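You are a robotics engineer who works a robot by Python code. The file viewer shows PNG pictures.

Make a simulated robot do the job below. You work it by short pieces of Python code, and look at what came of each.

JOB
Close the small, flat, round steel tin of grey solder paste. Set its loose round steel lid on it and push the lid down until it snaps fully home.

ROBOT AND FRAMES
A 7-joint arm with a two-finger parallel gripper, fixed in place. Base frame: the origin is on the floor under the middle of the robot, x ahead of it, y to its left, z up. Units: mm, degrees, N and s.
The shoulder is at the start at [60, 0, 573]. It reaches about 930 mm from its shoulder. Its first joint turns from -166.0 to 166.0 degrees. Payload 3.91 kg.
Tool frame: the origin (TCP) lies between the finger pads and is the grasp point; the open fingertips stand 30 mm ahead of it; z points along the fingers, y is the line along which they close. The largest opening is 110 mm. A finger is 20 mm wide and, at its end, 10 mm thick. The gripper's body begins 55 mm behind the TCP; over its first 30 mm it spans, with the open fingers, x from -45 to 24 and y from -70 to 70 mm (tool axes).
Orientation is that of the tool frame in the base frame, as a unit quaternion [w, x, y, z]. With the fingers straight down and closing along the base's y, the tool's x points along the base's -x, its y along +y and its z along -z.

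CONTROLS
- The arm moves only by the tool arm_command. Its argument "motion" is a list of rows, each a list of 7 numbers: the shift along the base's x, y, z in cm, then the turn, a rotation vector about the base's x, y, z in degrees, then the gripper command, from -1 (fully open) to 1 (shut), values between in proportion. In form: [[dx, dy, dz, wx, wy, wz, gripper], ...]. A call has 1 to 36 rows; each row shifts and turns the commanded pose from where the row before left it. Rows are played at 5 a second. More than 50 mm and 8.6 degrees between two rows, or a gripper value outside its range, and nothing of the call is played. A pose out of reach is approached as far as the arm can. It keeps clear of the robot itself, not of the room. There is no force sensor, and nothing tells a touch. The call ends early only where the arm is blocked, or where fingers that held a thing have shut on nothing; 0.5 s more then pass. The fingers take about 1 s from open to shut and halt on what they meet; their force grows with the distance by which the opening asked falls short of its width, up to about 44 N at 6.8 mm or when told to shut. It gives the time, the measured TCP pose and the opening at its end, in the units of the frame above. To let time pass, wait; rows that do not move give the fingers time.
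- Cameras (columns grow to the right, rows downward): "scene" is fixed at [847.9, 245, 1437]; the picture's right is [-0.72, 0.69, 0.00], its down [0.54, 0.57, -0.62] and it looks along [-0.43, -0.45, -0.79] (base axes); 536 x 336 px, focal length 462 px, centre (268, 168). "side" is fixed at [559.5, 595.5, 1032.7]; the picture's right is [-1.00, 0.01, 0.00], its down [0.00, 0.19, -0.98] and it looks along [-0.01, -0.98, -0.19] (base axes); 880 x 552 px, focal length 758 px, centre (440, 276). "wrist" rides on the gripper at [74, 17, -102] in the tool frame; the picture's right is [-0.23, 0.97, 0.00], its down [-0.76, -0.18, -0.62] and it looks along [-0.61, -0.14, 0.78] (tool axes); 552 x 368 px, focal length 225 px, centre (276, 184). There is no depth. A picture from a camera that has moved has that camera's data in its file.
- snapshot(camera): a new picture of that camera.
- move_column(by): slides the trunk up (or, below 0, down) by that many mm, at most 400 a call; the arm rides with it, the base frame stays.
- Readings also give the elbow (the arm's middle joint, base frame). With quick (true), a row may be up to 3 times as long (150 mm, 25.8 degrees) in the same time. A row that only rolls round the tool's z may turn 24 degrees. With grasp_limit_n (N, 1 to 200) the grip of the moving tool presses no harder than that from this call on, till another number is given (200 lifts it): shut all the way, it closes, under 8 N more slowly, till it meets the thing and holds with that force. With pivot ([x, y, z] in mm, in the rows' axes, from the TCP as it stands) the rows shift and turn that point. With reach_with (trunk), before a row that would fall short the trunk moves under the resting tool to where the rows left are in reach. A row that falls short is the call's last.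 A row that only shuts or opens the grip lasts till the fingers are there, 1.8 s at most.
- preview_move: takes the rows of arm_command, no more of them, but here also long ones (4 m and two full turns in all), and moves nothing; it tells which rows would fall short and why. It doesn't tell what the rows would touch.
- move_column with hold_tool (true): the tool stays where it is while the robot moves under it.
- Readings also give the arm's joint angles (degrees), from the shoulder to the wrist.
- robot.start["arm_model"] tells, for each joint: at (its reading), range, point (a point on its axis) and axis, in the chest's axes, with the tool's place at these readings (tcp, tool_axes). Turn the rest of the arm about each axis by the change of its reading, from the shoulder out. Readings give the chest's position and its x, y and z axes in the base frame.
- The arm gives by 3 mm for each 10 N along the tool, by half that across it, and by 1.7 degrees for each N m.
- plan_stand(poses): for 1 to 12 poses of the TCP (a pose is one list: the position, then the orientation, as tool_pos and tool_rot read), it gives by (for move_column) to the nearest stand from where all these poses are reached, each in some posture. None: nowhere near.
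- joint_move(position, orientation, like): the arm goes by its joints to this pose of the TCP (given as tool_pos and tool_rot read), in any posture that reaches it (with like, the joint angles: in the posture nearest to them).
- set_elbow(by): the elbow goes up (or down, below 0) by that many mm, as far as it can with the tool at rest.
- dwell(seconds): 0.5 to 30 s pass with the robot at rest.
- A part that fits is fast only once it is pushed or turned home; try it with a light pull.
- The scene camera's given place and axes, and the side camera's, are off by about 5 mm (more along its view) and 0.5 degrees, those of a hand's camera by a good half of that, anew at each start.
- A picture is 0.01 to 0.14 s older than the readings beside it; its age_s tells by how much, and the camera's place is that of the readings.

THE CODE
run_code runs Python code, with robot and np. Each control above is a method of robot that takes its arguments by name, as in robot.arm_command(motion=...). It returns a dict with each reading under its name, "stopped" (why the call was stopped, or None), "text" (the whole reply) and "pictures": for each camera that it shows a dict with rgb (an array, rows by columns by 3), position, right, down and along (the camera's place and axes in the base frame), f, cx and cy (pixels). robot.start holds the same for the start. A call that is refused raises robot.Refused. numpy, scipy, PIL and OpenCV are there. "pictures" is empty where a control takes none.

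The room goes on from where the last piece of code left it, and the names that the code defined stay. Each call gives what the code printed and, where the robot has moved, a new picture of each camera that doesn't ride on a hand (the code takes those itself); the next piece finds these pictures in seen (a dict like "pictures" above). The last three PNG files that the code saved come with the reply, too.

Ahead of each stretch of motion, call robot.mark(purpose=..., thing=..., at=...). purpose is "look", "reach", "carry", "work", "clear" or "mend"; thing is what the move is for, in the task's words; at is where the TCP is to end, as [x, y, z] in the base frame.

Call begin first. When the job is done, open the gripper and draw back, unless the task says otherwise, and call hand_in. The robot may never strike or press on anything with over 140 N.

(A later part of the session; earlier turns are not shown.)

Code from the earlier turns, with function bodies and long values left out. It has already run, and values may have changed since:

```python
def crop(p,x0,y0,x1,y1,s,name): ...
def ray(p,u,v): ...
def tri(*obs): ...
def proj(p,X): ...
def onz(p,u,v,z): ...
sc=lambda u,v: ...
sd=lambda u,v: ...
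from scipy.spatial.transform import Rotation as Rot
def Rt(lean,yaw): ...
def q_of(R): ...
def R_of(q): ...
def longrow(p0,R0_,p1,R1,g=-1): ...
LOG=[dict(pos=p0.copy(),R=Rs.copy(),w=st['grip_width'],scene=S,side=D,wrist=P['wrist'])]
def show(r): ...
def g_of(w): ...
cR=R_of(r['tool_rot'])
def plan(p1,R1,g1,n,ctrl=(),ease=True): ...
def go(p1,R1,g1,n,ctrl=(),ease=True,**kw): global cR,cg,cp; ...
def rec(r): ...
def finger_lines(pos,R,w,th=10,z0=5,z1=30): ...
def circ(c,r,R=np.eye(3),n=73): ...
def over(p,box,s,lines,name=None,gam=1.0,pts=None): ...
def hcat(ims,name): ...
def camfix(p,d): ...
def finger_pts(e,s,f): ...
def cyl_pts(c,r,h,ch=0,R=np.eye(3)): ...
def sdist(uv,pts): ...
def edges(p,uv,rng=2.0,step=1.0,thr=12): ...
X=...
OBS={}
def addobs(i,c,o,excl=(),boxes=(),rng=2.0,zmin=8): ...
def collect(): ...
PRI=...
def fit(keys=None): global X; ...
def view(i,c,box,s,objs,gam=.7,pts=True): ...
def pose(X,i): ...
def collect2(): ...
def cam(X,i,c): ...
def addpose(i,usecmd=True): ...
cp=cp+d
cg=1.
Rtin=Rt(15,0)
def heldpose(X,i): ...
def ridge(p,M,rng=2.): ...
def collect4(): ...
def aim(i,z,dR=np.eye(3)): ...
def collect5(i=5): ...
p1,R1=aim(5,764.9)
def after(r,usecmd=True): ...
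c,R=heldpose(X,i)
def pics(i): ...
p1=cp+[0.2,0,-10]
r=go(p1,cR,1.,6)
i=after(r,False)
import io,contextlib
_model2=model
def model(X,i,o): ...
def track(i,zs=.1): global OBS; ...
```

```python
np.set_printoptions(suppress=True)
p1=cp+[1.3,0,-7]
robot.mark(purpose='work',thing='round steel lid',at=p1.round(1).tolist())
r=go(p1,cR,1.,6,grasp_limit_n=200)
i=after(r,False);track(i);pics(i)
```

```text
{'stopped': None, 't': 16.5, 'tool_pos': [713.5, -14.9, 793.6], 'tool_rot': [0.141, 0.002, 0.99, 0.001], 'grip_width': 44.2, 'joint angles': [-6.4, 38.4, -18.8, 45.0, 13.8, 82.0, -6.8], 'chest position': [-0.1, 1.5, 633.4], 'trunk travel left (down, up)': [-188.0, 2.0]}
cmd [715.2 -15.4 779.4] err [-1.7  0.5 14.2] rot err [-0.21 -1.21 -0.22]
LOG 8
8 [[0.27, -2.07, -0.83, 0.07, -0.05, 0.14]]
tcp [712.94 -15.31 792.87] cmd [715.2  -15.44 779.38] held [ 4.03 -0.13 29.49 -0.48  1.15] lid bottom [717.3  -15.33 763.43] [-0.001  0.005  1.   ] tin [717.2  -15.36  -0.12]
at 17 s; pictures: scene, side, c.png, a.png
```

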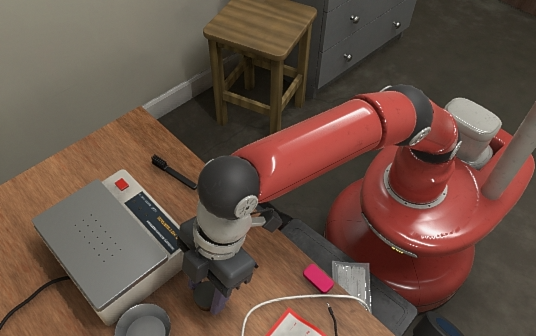

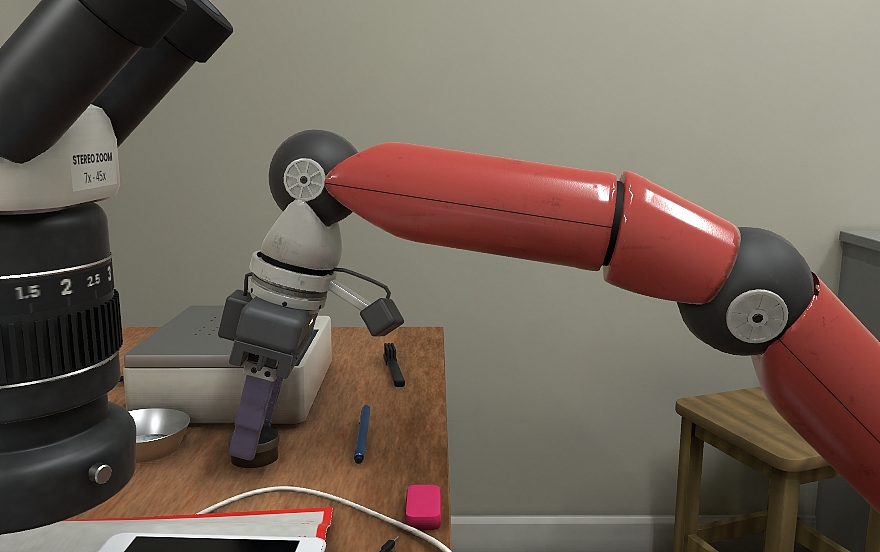

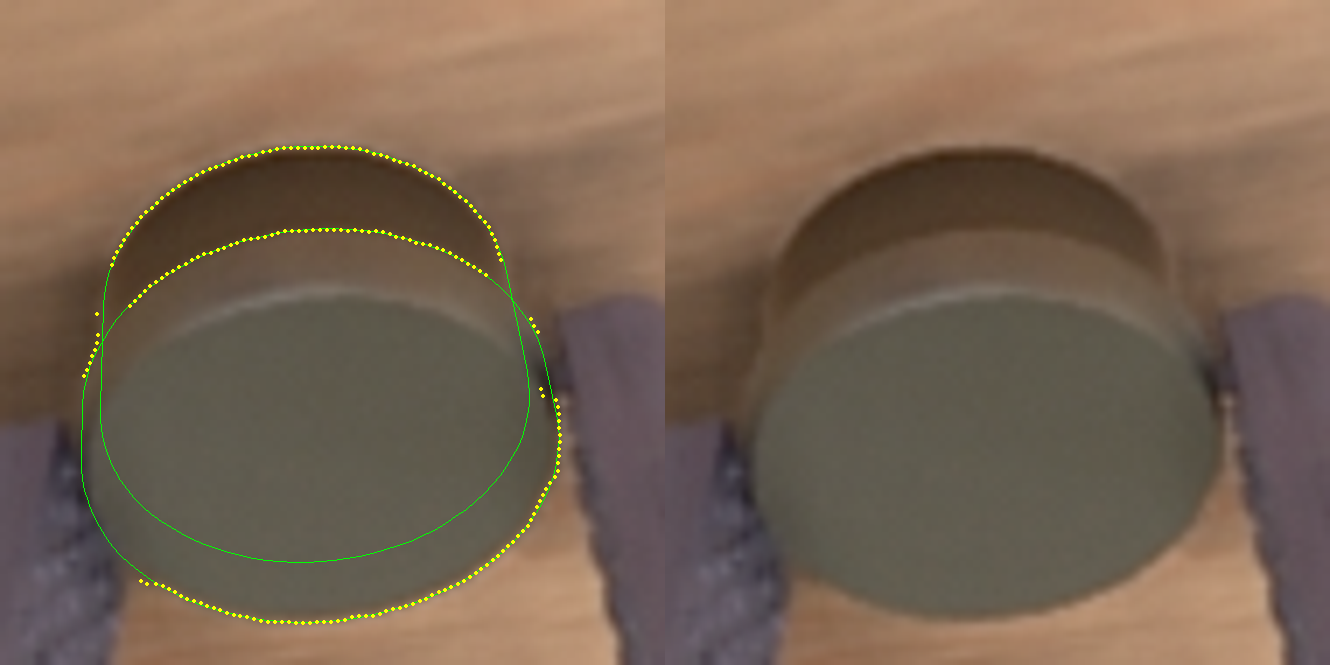

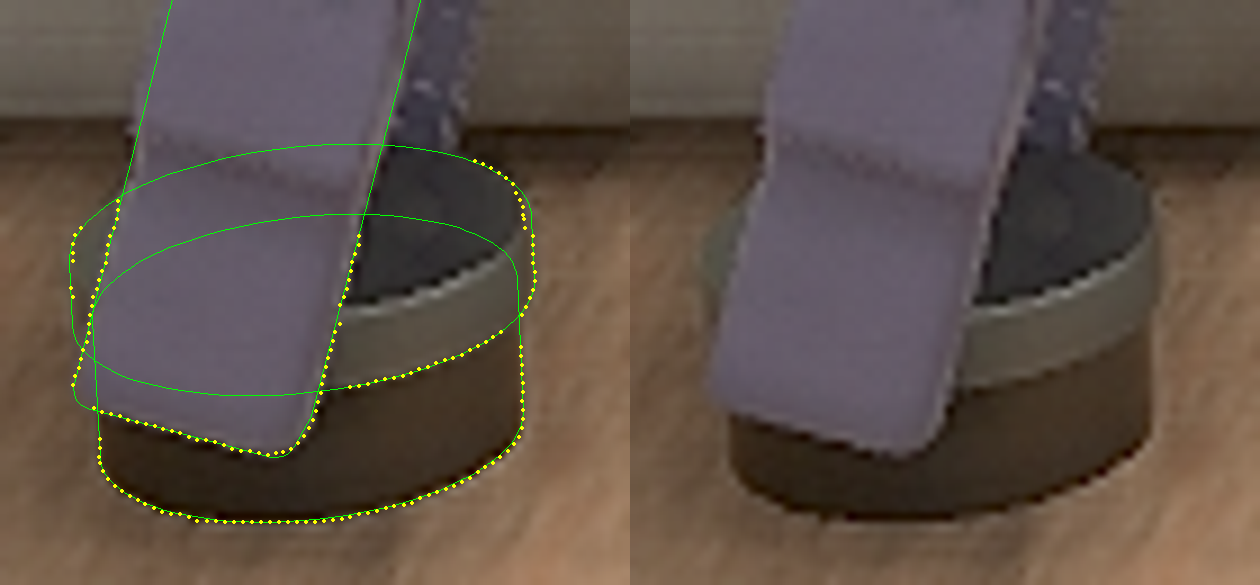

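```python
p1=cp+[2.3,0,-9]
robot.mark(purpose='work',thing='round steel lid',at=p1.round(1).tolist())
r=go(p1,Rot.from_euler('y',.8,degrees=True).as_matrix()@cR,1.,7,ease=False)
i=after(r,False)
hcat([view(i,'wrist',(230,85,325,180),7,[]),view(i,'side',(220,410,290,475),9,[])],'b.png')
track(i);pics(i)
```

```text
{'stopped': None, 't': 18.1, 'tool_pos': [713.8, -14.9, 786.8], 'tool_rot': [0.135, 0.0, 0.991, 0.002], 'grip_width': 44.2, 'joint angles': [-6.3, 38.8, -18.7, 45.3, 13.8, 81.8, -6.9], 'chest position': [-0.6, 1.5, 633.3], 'trunk travel left (down, up)': [-188.0, 2.0]}
cmd [717.5 -15.4 770.4] err [-3.7  0.5 16.4] rot err [-0.12 -1.31  0.03]
LOG 9
9 [[-0.6, 0.16, -0.86, 0.07, -0.08, -0.02]]
tcp [713.34 -14.84 786.36] cmd [717.5  -15.44 770.38] held [ 3.51 -0.24 27.9  -0.57  0.97] lid bottom [717.44 -14.95 758.54] [0.007 0.005 1.   ] tin [717.33 -14.92  -0.12]
at 18 s; pictures: scene, side, b.png, c.png, a.png
```

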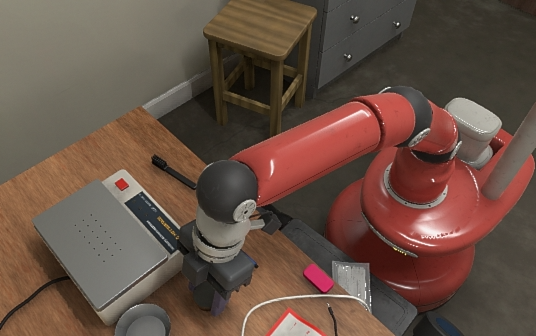

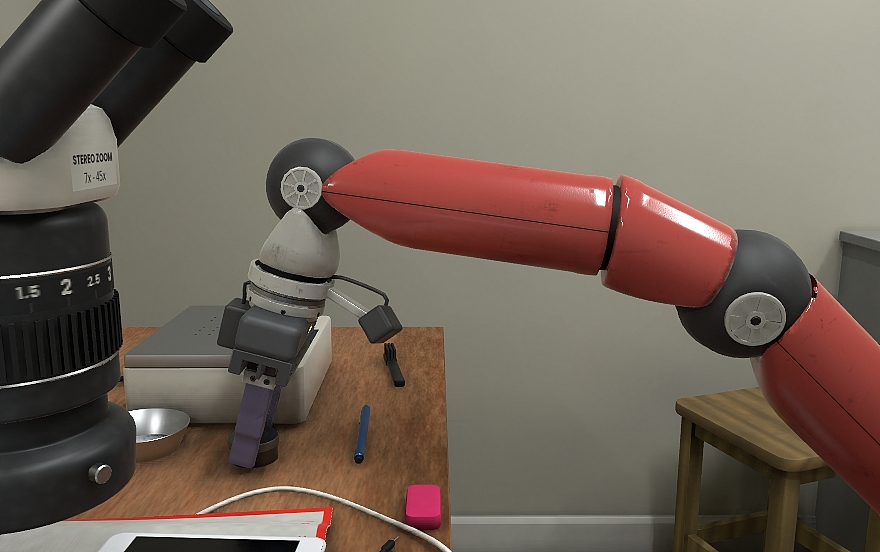

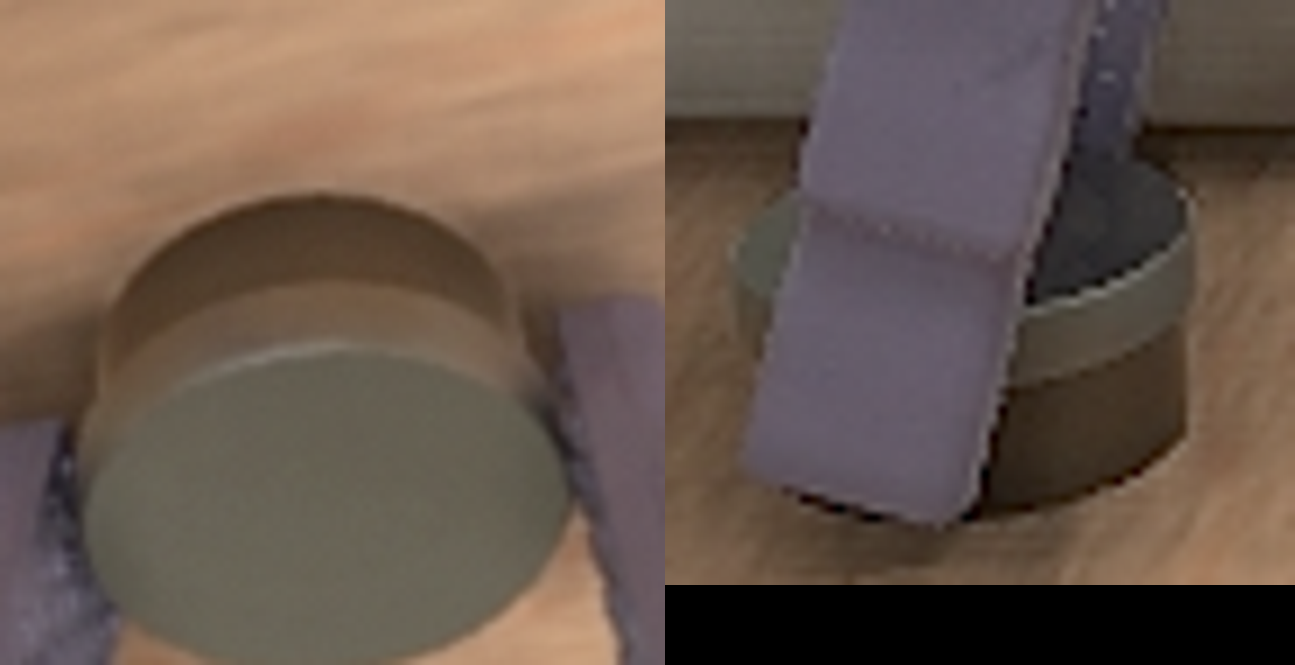

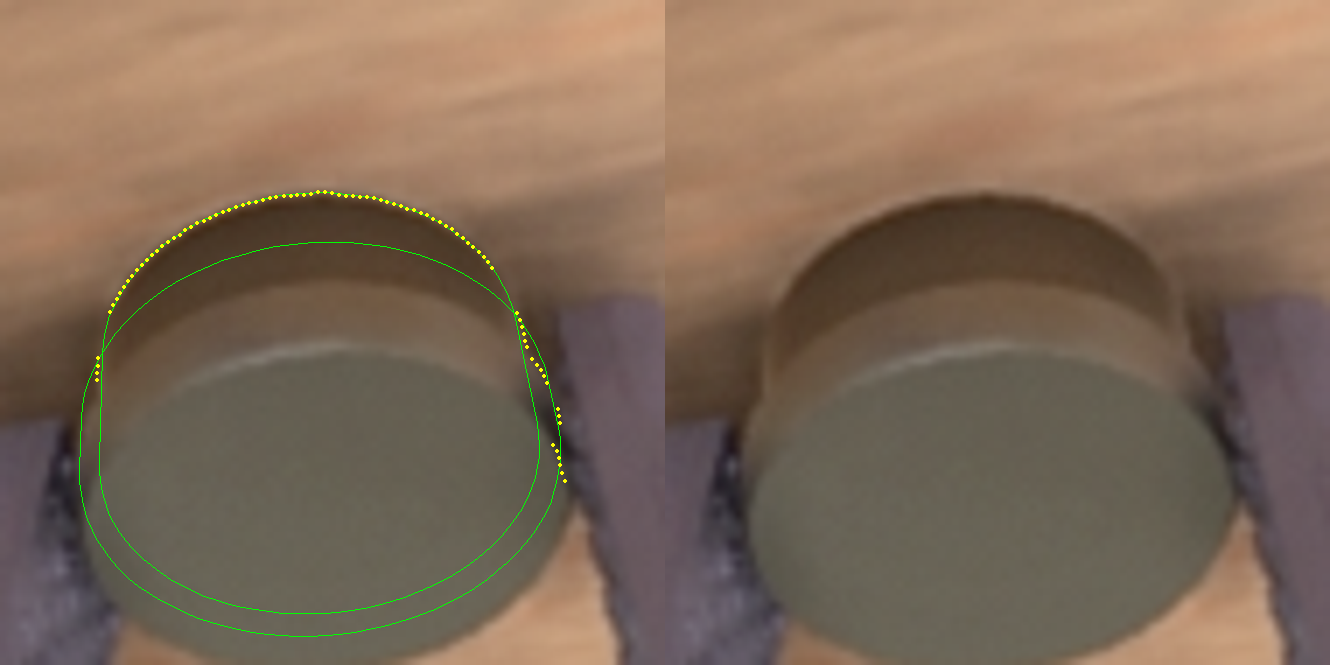

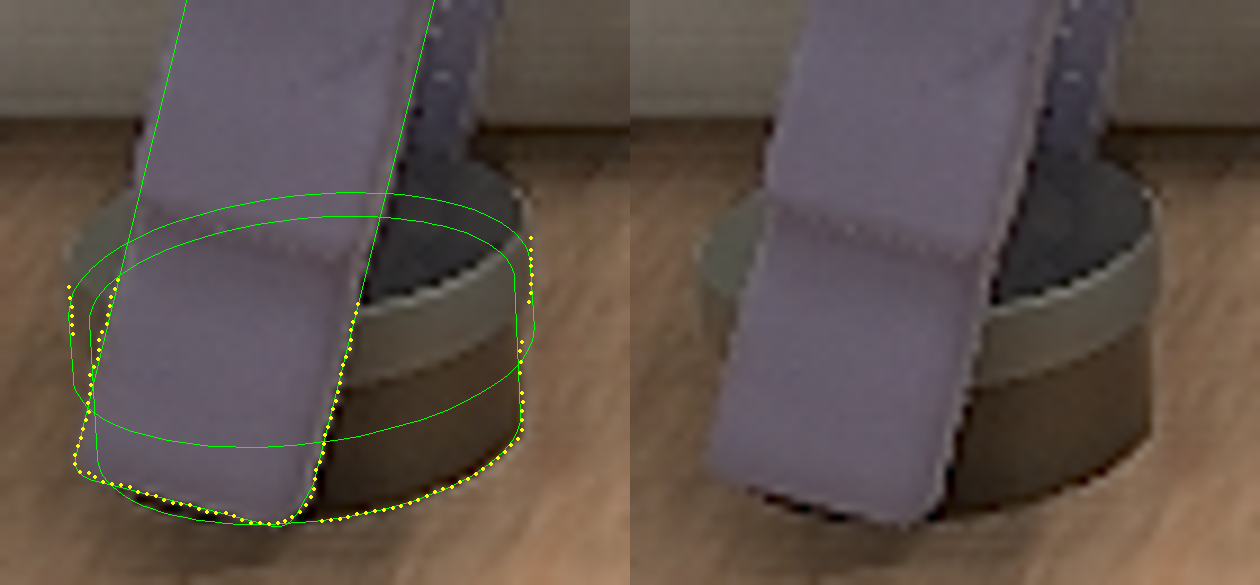

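```python
def track(i,zs=.1,init=None):
    if init is None: h=X.get('held%d'%(i-1),X['held']).copy()
    else:
        q=pose(X,i);h=np.r_[(np.array(init)-q['pos'])@q['R'],Rot.from_matrix((q['R']@Rtin.T).T).as_rotvec(degrees=True)[:2]]
    X['held%d'%i]=h;PRI['held%d'%i]=(h.copy(),np.array([1.5,1.5,1.5,3,3]))
    if 'tin%d'%i not in X:X['tin%d'%i]=X.get('tin%d'%(i-1),np.r_[X['tin'][:2],0]).copy()
    PRI['tin%d'%i]=(X['tin%d'%i].copy(),np.array([3,3,zs]))
    global OBS
    keep=OBS;OBS={}
    for k in range(4):
        collect5(i);addobs(i,'side','held',['f+','f-'],rng=1.2);addobs(i,'side','tin',['f+','held'],rng=1.8)
        with contextlib.redirect_stdout(io.StringIO()): fit(['p%d'%i,'held%d'%i,'tin%d'%i])
    keep.update(OBS);OBS=keep
    c,R=heldpose(X,i);print('tcp',pose(X,i)['pos'].round(2),'cmd',LOG[i]['cmd'][0].round(2),'held',X['held%d'%i].round(2),'lid bottom',c.round(2),R[:,2].round(3),'tin',X['tin%d'%i].round(2))
track(9,init=[717.6,-15.2,763.5])
def pics(i):
    hcat([view(i,'wrist',(230,90,325,195),7,['held','tin']),view(i,'wrist',(230,90,325,195),7,[])],'c.png')
    hcat([view(i,'side',(220,410,290,475),9,['f+','held','tin']),view(i,'side',(220,410,290,475),9,[])],'a.png')
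pics(9)
hcat([view(k,'side',(222,415,286,472),7,[]) for k in (6,8,9)],'b.png')
```

```text
tcp [713.34 -14.91 786.3 ] cmd [717.5  -15.44 770.38] held [ 2.19 -0.07 22.95 -0.45  0.7 ] lid bottom [717.39 -14.87 763.6 ] [0.003 0.003 1.   ] tin [717.26 -14.99  -0.11]
at 18 s; pictures: c.png, a.png, b.png
```

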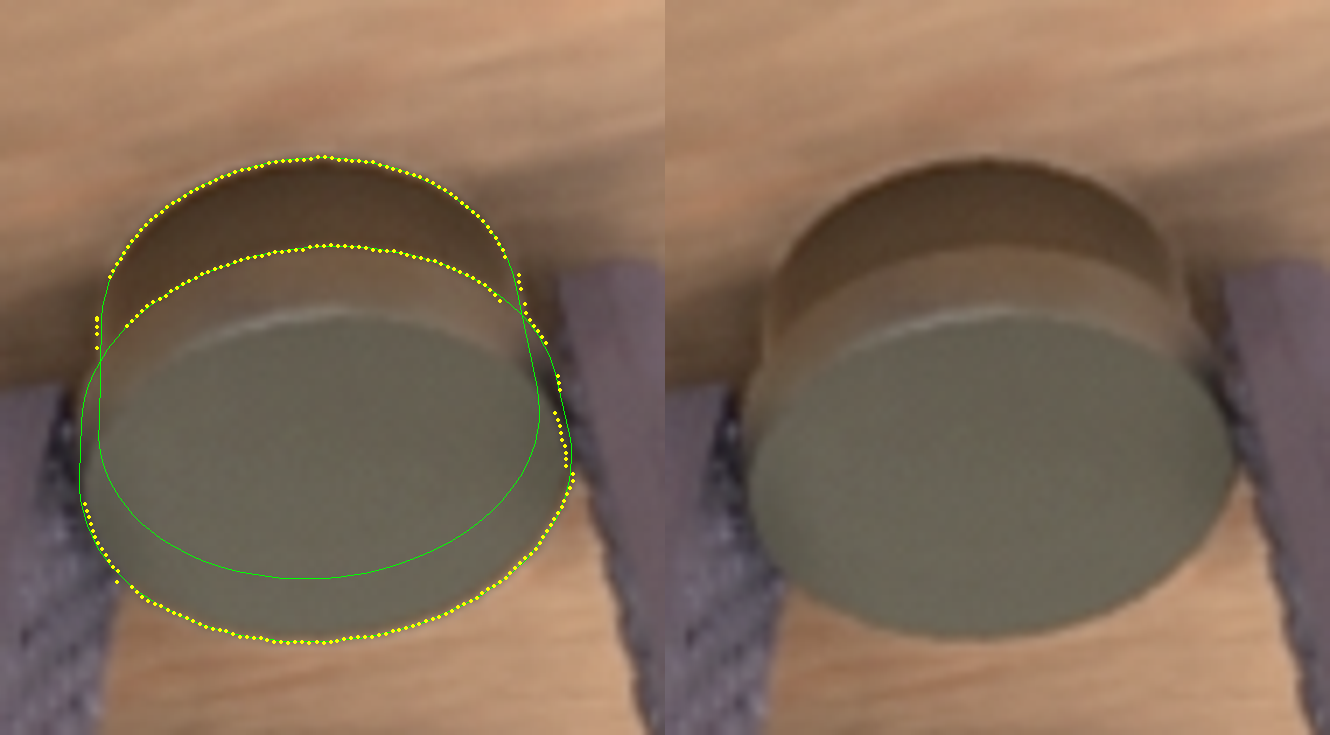

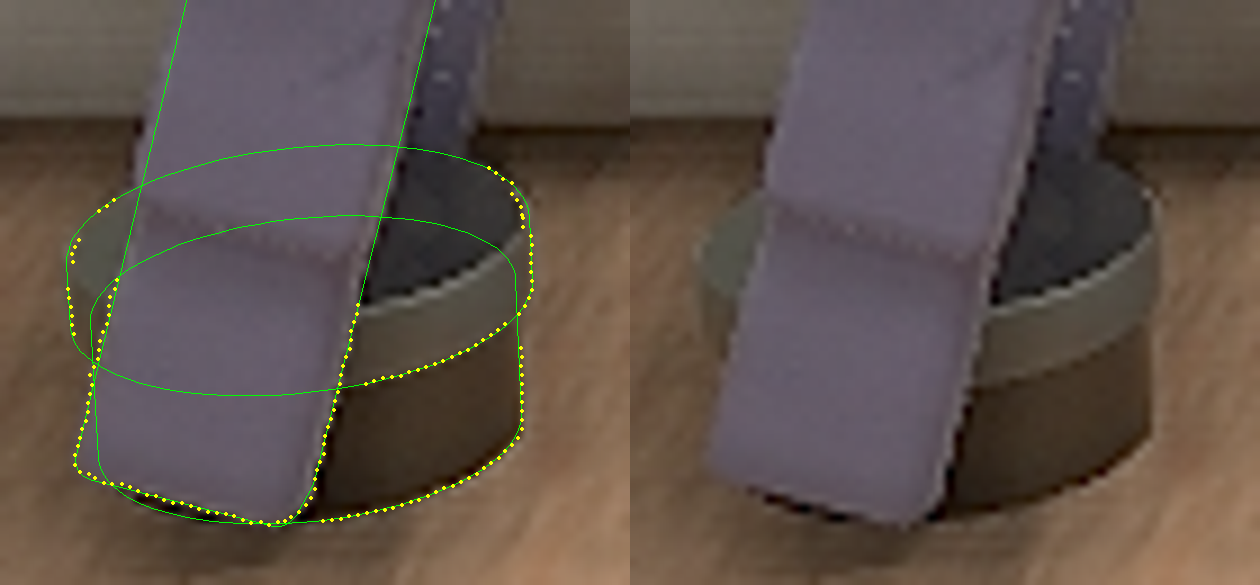

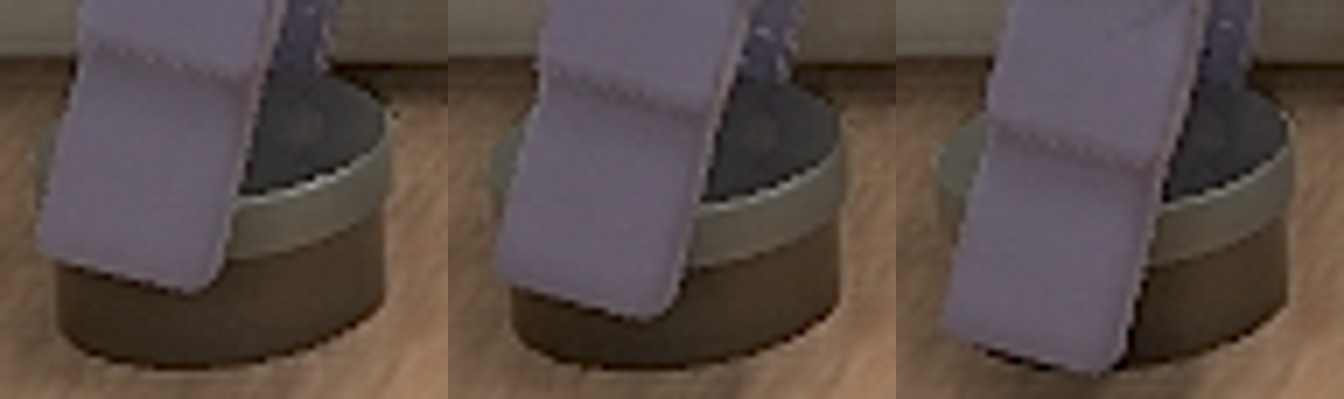

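```python
def gomulti(segs,**kw):
    global cp,cR,cg
    sv=(cp.copy(),cR.copy(),cg);rows=[]
    for s in segs:
        rows+=plan(*s);cp=np.array(s[0],float);cR=s[1].copy();cg=s[2]
    try: r=robot.arm_command(motion=rows,**kw)
    except Exception:
        cp,cR,cg=sv;raise
    show(r);print('cmd',cp.round(1),'err',(np.array(r['tool_pos'])-cp).round(1),'rot err',Rot.from_matrix(R_of(r['tool_rot'])@cR.T).as_rotvec(degrees=True).round(2))
    return r
pu=np.array([712.8,-15.2,786.4]);Ru=Rot.from_euler('y',-1.25,degrees=True).as_matrix()@cR
robot.mark(purpose='work',thing='round steel lid',at=(pu+[0,0,6]).round(1).tolist())
r=gomulti([(pu,Ru,1.,4,(),False),(pu+[0,0,6],Ru,1.,3,(),False)])
i=after(r)
hcat([view(i,'wrist',(230,85,325,195),6,[]),view(i,'side',(220,405,290,475),9,[])],'b.png')
```

```text
{'stopped': None, 't': 19.8, 'tool_pos': [712.9, -14.8, 792.1], 'tool_rot': [0.138, 0.0, 0.99, 0.005], 'grip_width': 43.9, 'joint angles': [-6.2, 37.9, -18.5, 45.5, 13.8, 82.2, -6.9], 'chest position': [1.7, 0.5, 633.1], 'trunk travel left (down, up)': [-188.0, 2.0]}
cmd [712.8 -15.2 792.4] err [ 0.1  0.4 -0.3] rot err [ 0.22 -0.42  0.07]
LOG 10
10 [[-1.2, 0.01, -0.54, -0.02, 0.05, -0.05], [-0.1, -0.4, 0.3, -0.22, 0.42, -0.07]]
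at 20 s; pictures: scene, side, b.png
```

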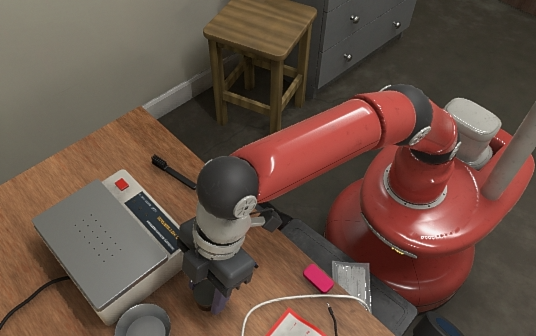

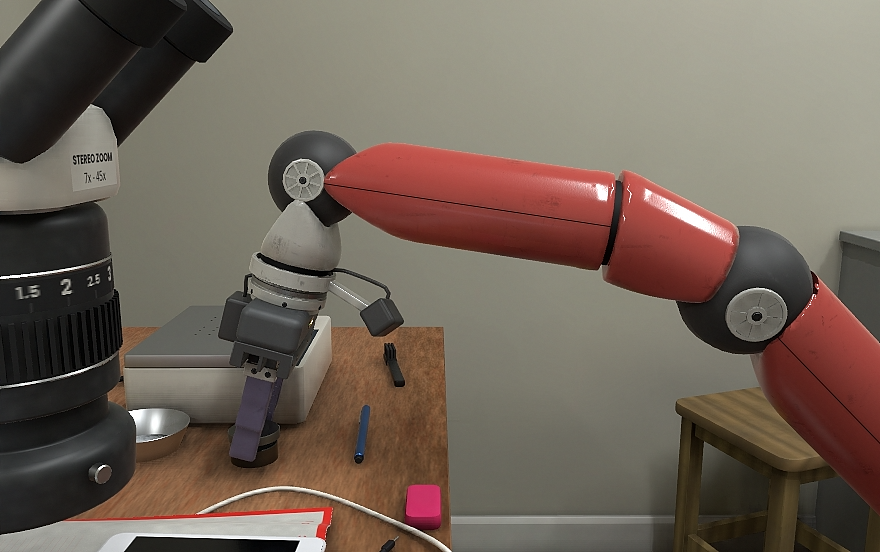

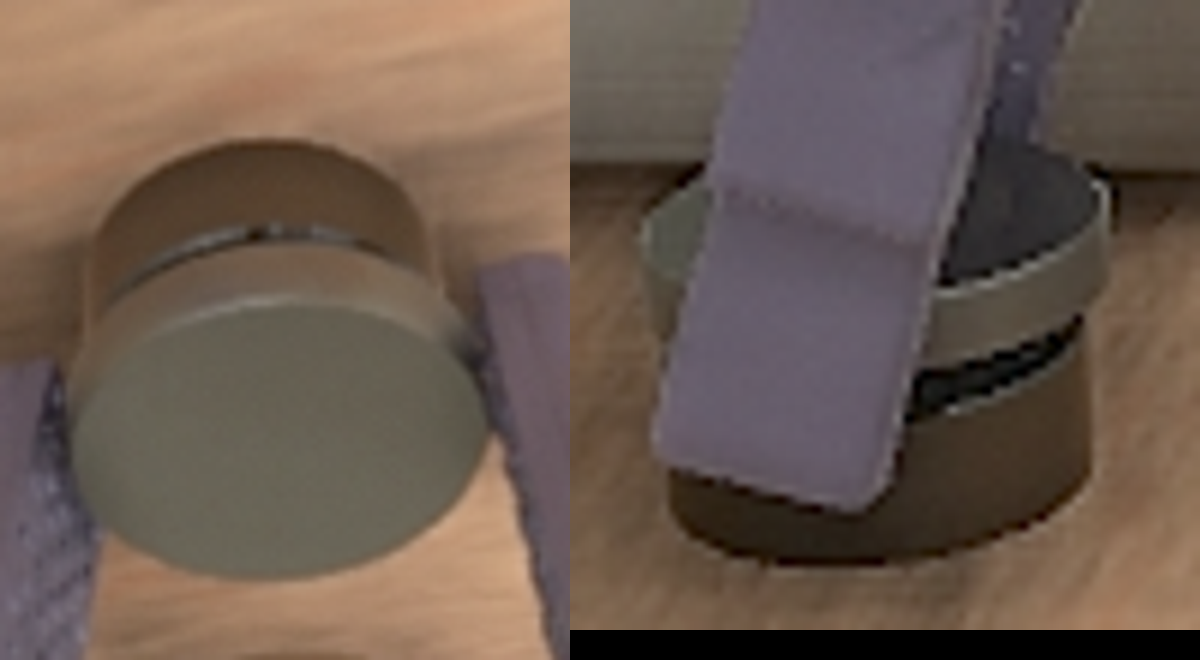

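```python
track(10);pics(10)
```

```text
tcp [712.43 -14.75 792.04] cmd [712.8 -15.2 792.4] held [ 2.27 -0.01 22.43 -0.76  0.7 ] lid bottom [716.32 -14.56 769.83] [-0.     0.004  1.   ] tin [717.23 -15.18  -0.12]
at 20 s; pictures: c.png, a.png
```

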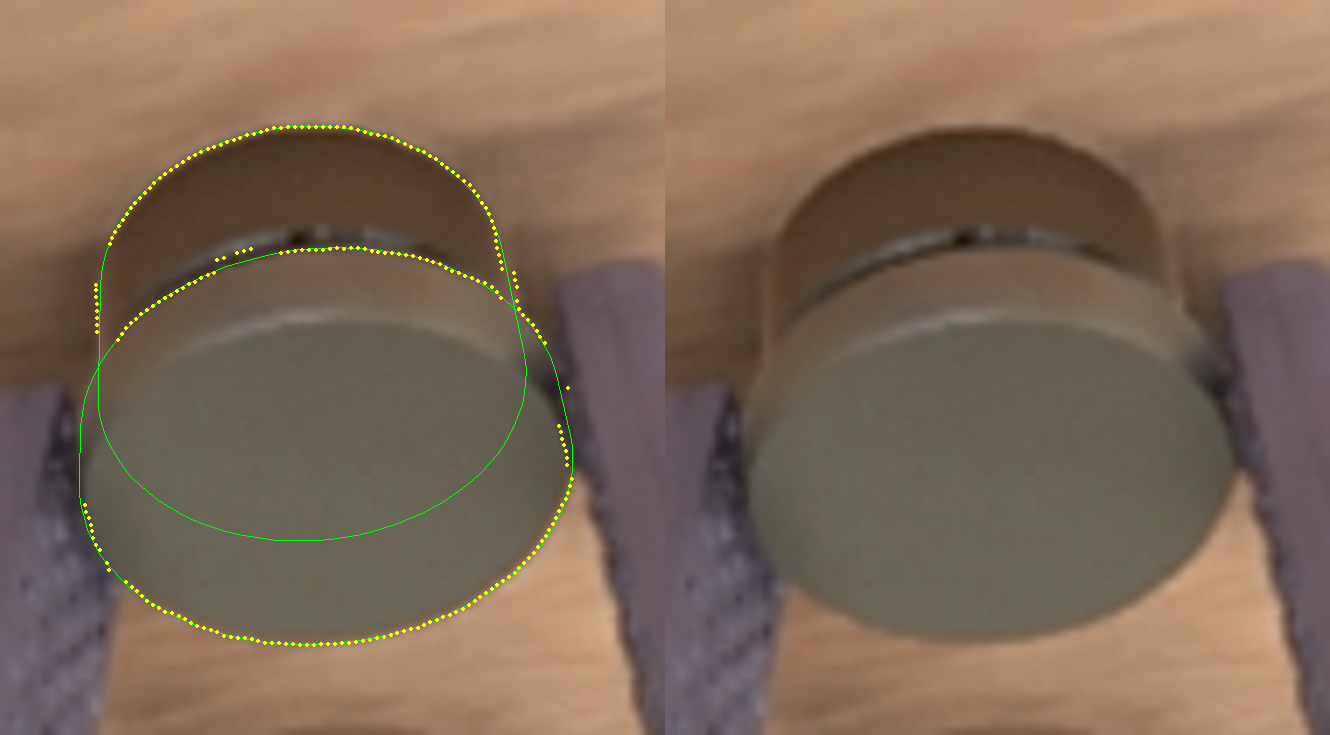

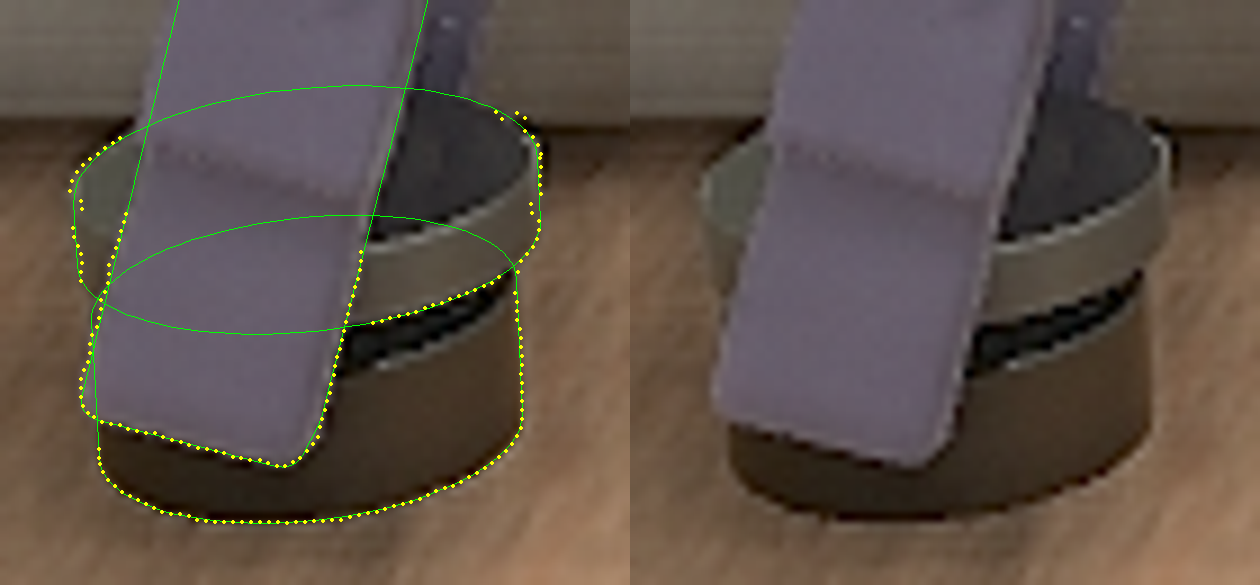

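```python
p1=cp+[0.55,-0.35,-6.2]
robot.mark(purpose='carry',thing='round steel lid',at=p1.round(1).tolist())
r=go(p1,cR,1.,3,ctrl=[p1+[0,0,3]])
i=after(r);track(i);pics(i)
```

```text
{'stopped': None, 't': 21.4, 'tool_pos': [711.8, -14.5, 785.3], 'tool_rot': [0.138, 0.0, 0.99, 0.005], 'grip_width': 43.9, 'joint angles': [-6.4, 37.4, -18.5, 47.3, 13.7, 80.8, -7.2], 'chest position': [1.5, 0.5, 633.2], 'trunk travel left (down, up)': [-188.0, 2.0]}
cmd [713.3 -15.6 786.2] err [-1.5  1.  -0.9] rot err [ 0.22 -0.42  0.07]
LOG 11
11 [[2.1, -1.29, 0.26, -0.08, 0.08, -0.03], [1.55, -1.05, 0.9, -0.22, 0.42, -0.07]]
tcp [712.22 -15.66 786.03] cmd [713.35 -15.55 786.2 ] held [ 2.3  -0.16 22.38 -0.49  0.79] lid bottom [716.05 -15.63 763.86] [0.002 0.    1.   ] tin [717.24 -15.01  -0.11]
at 21 s; pictures: scene, side, c.png, a.png
```

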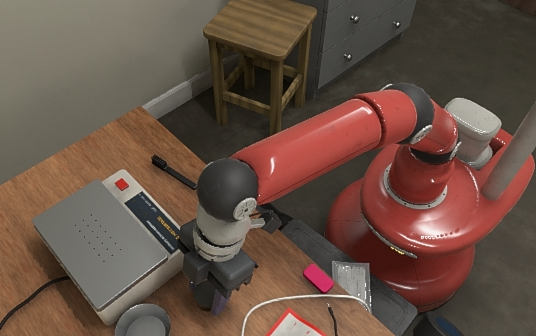

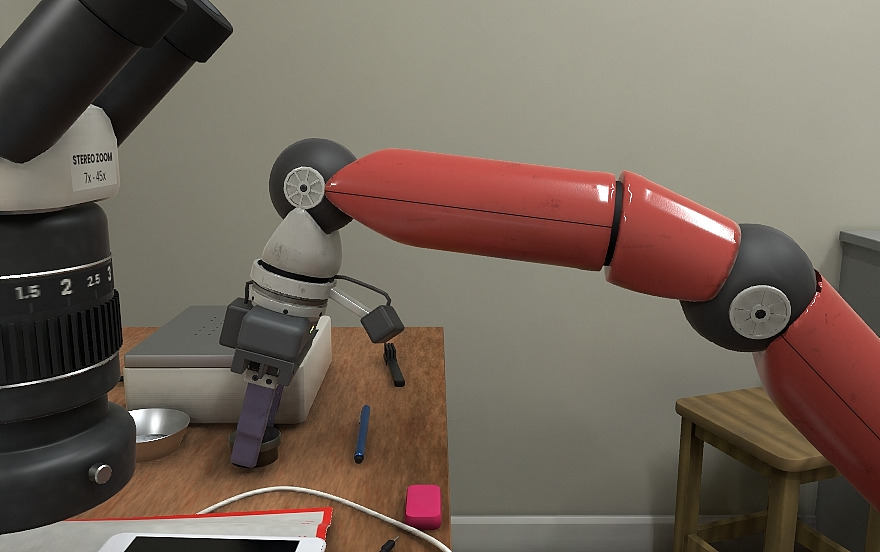

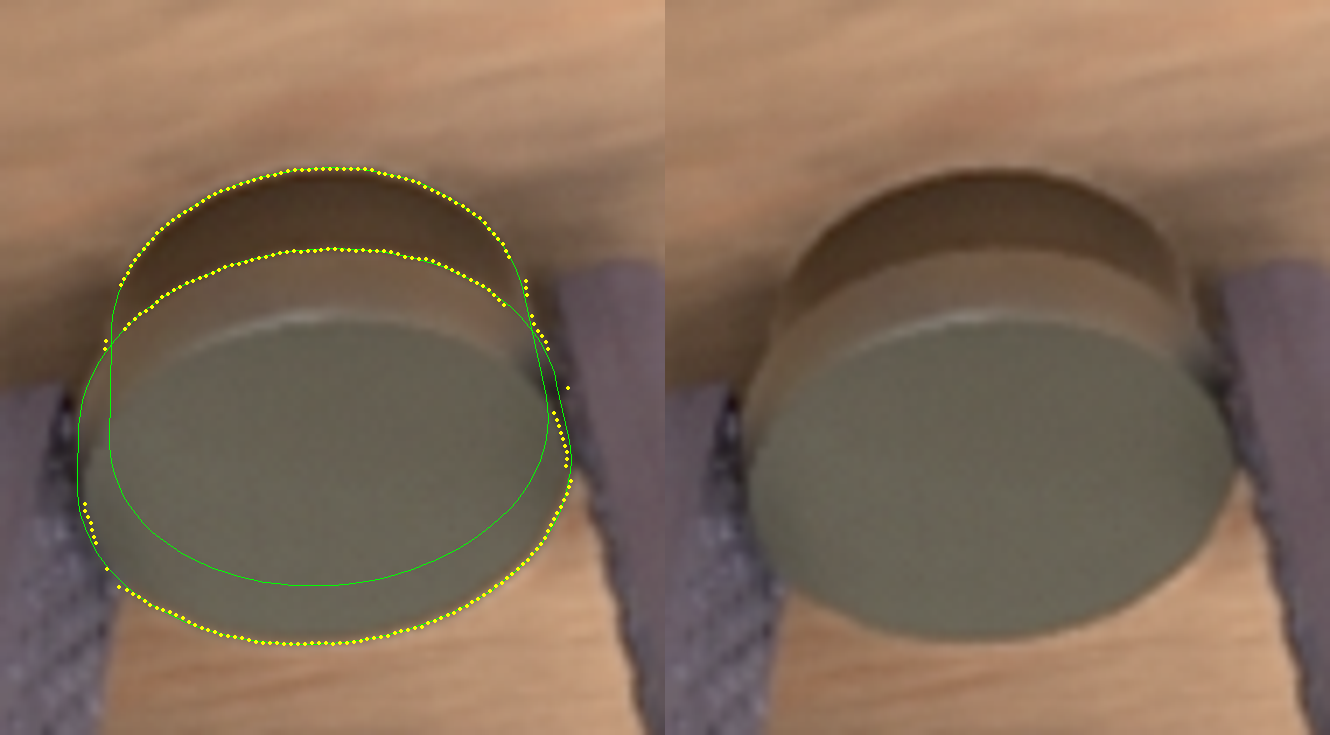

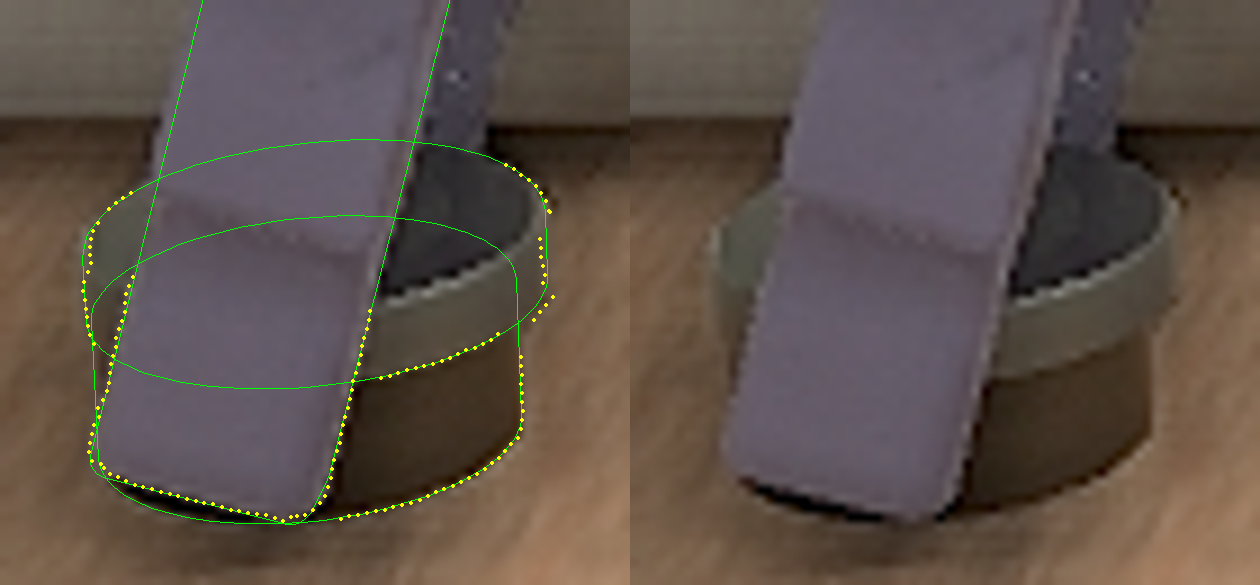

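```python
p1=cp+[1.15,0.55,0.4]
robot.mark(purpose='carry',thing='round steel lid',at=p1.round(1).tolist())
r=go(p1,cR,1.,2,ease=False)
i=after(r);track(i);pics(i)
```

```text
{'stopped': None, 't': 22.1, 'tool_pos': [712.9, -15.4, 787.4], 'tool_rot': [0.137, 0.002, 0.991, 0.004], 'grip_width': 43.9, 'joint angles': [-6.3, 38.0, -18.5, 46.4, 13.8, 81.3, -7.0], 'chest position': [1.4, 0.5, 633.2], 'trunk travel left (down, up)': [-188.0, 2.0]}
cmd [714.5 -15.  786.6] err [-1.6 -0.4  0.8] rot err [ 0.13 -0.29 -0.17]
LOG 12
12 [[0.25, -1.02, -0.74, 0.0, -0.04, 0.19], [1.6, 0.4, -0.8, -0.13, 0.29, 0.17]]
tcp [713.48 -15.47 786.25] cmd [714.5 -15.  786.6] held [ 2.16 -0.13 22.61 -0.39  0.7 ] lid bottom [717.5  -15.44 763.89] [ 0.001 -0.001  1.   ] tin [718.28 -14.91  -0.1 ]
at 22 s; pictures: scene, side, c.png, a.png
```

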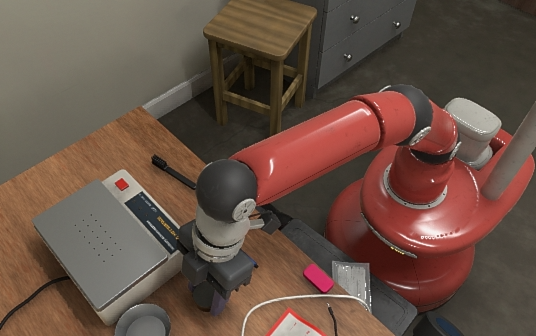

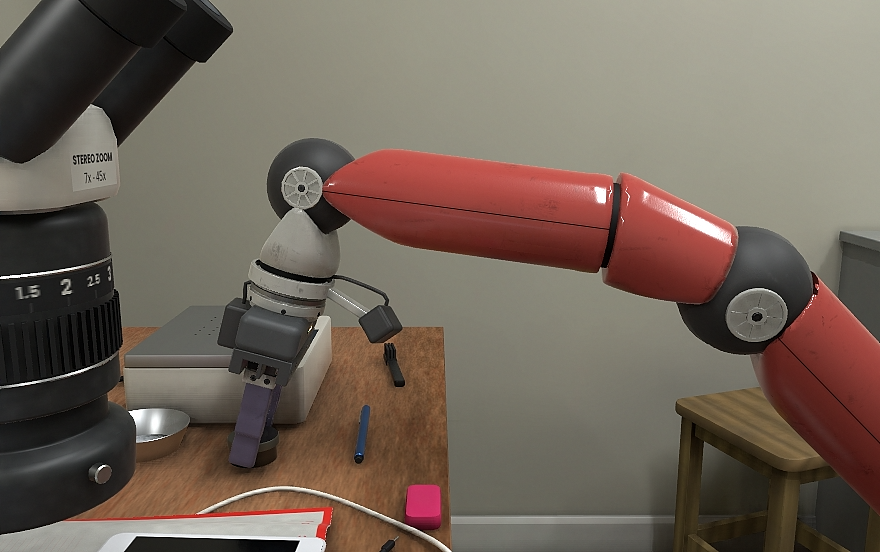

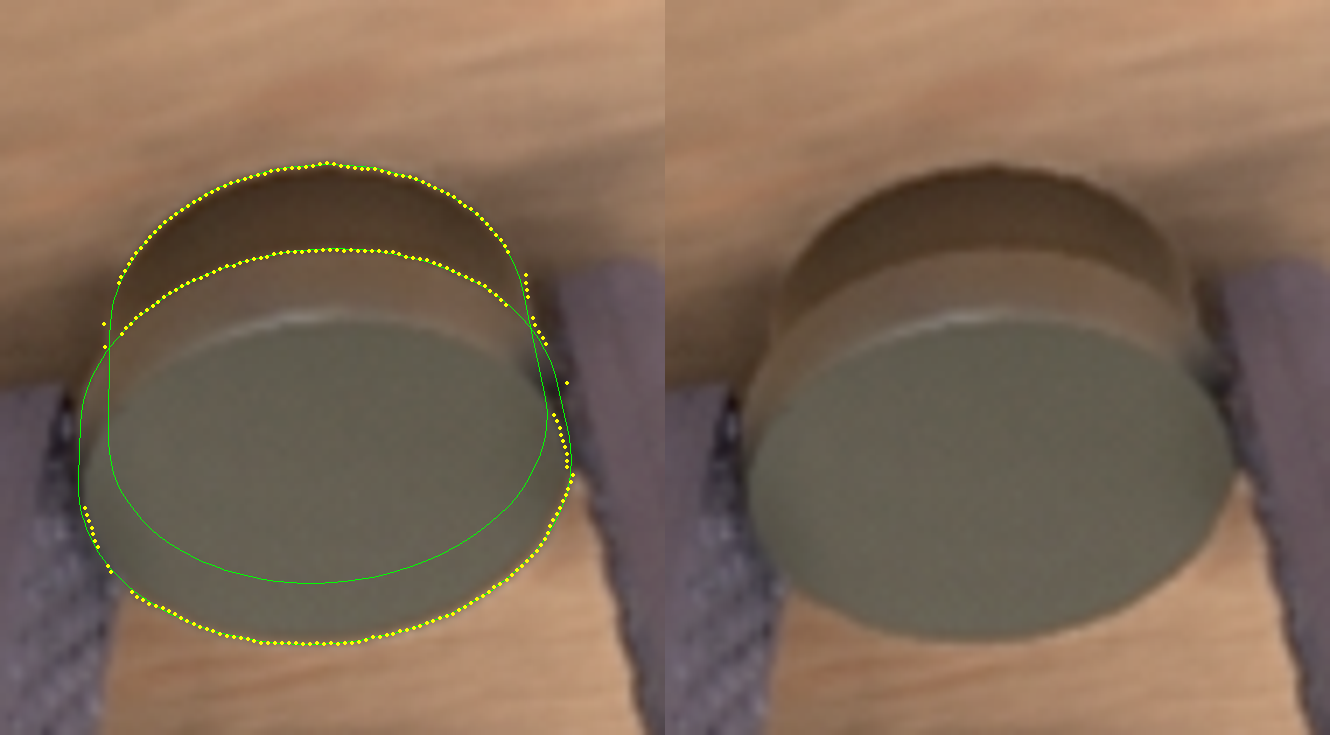

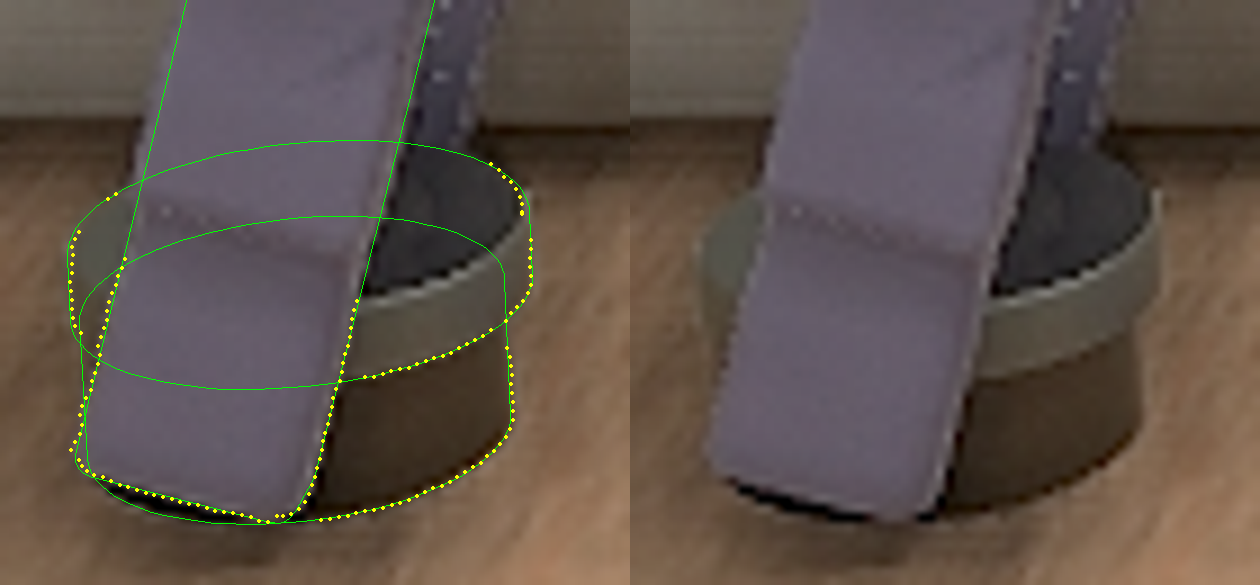

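```python
p1=cp+[0.8,0.55,0.4]
robot.mark(purpose='mend',thing='round steel lid',at=p1.round(1).tolist())
r=gomulti([(cp+[0,0,1.8],cR,1.,1,(),False),(p1+[0,0,1.4],cR,1.,2,(),False),(p1,cR,1.,1,(),False)])
i=after(r);track(i);pics(i)
```

```text
{'stopped': None, 't': 23.3, 'tool_pos': [714.6, -14.5, 787.1], 'tool_rot': [0.136, 0.001, 0.991, 0.004], 'grip_width': 43.9, 'joint angles': [-6.4, 38.1, -18.4, 46.0, 13.7, 81.6, -6.8], 'chest position': [1.7, 0.5, 633.1], 'trunk travel left (down, up)': [-188.0, 2.0]}
cmd [715.3 -14.4 787. ] err [-0.7 -0.1  0.1] rot err [ 0.12 -0.18 -0.06]
LOG 13
13 [[0.33, 0.05, -0.53, -0.07, -0.04, 0.04], [0.7, 0.05, -0.1, -0.12, 0.18, 0.06]]
tcp [714.22 -14.32 786.49] cmd [715.3  -14.45 787.  ] held [ 2.14 -0.1  22.65 -0.57  0.67] lid bottom [718.24 -14.25 764.09] [0.002 0.002 1.   ] tin [718.4  -15.2   -0.11]
at 23 s; pictures: scene, side, c.png, a.png
```

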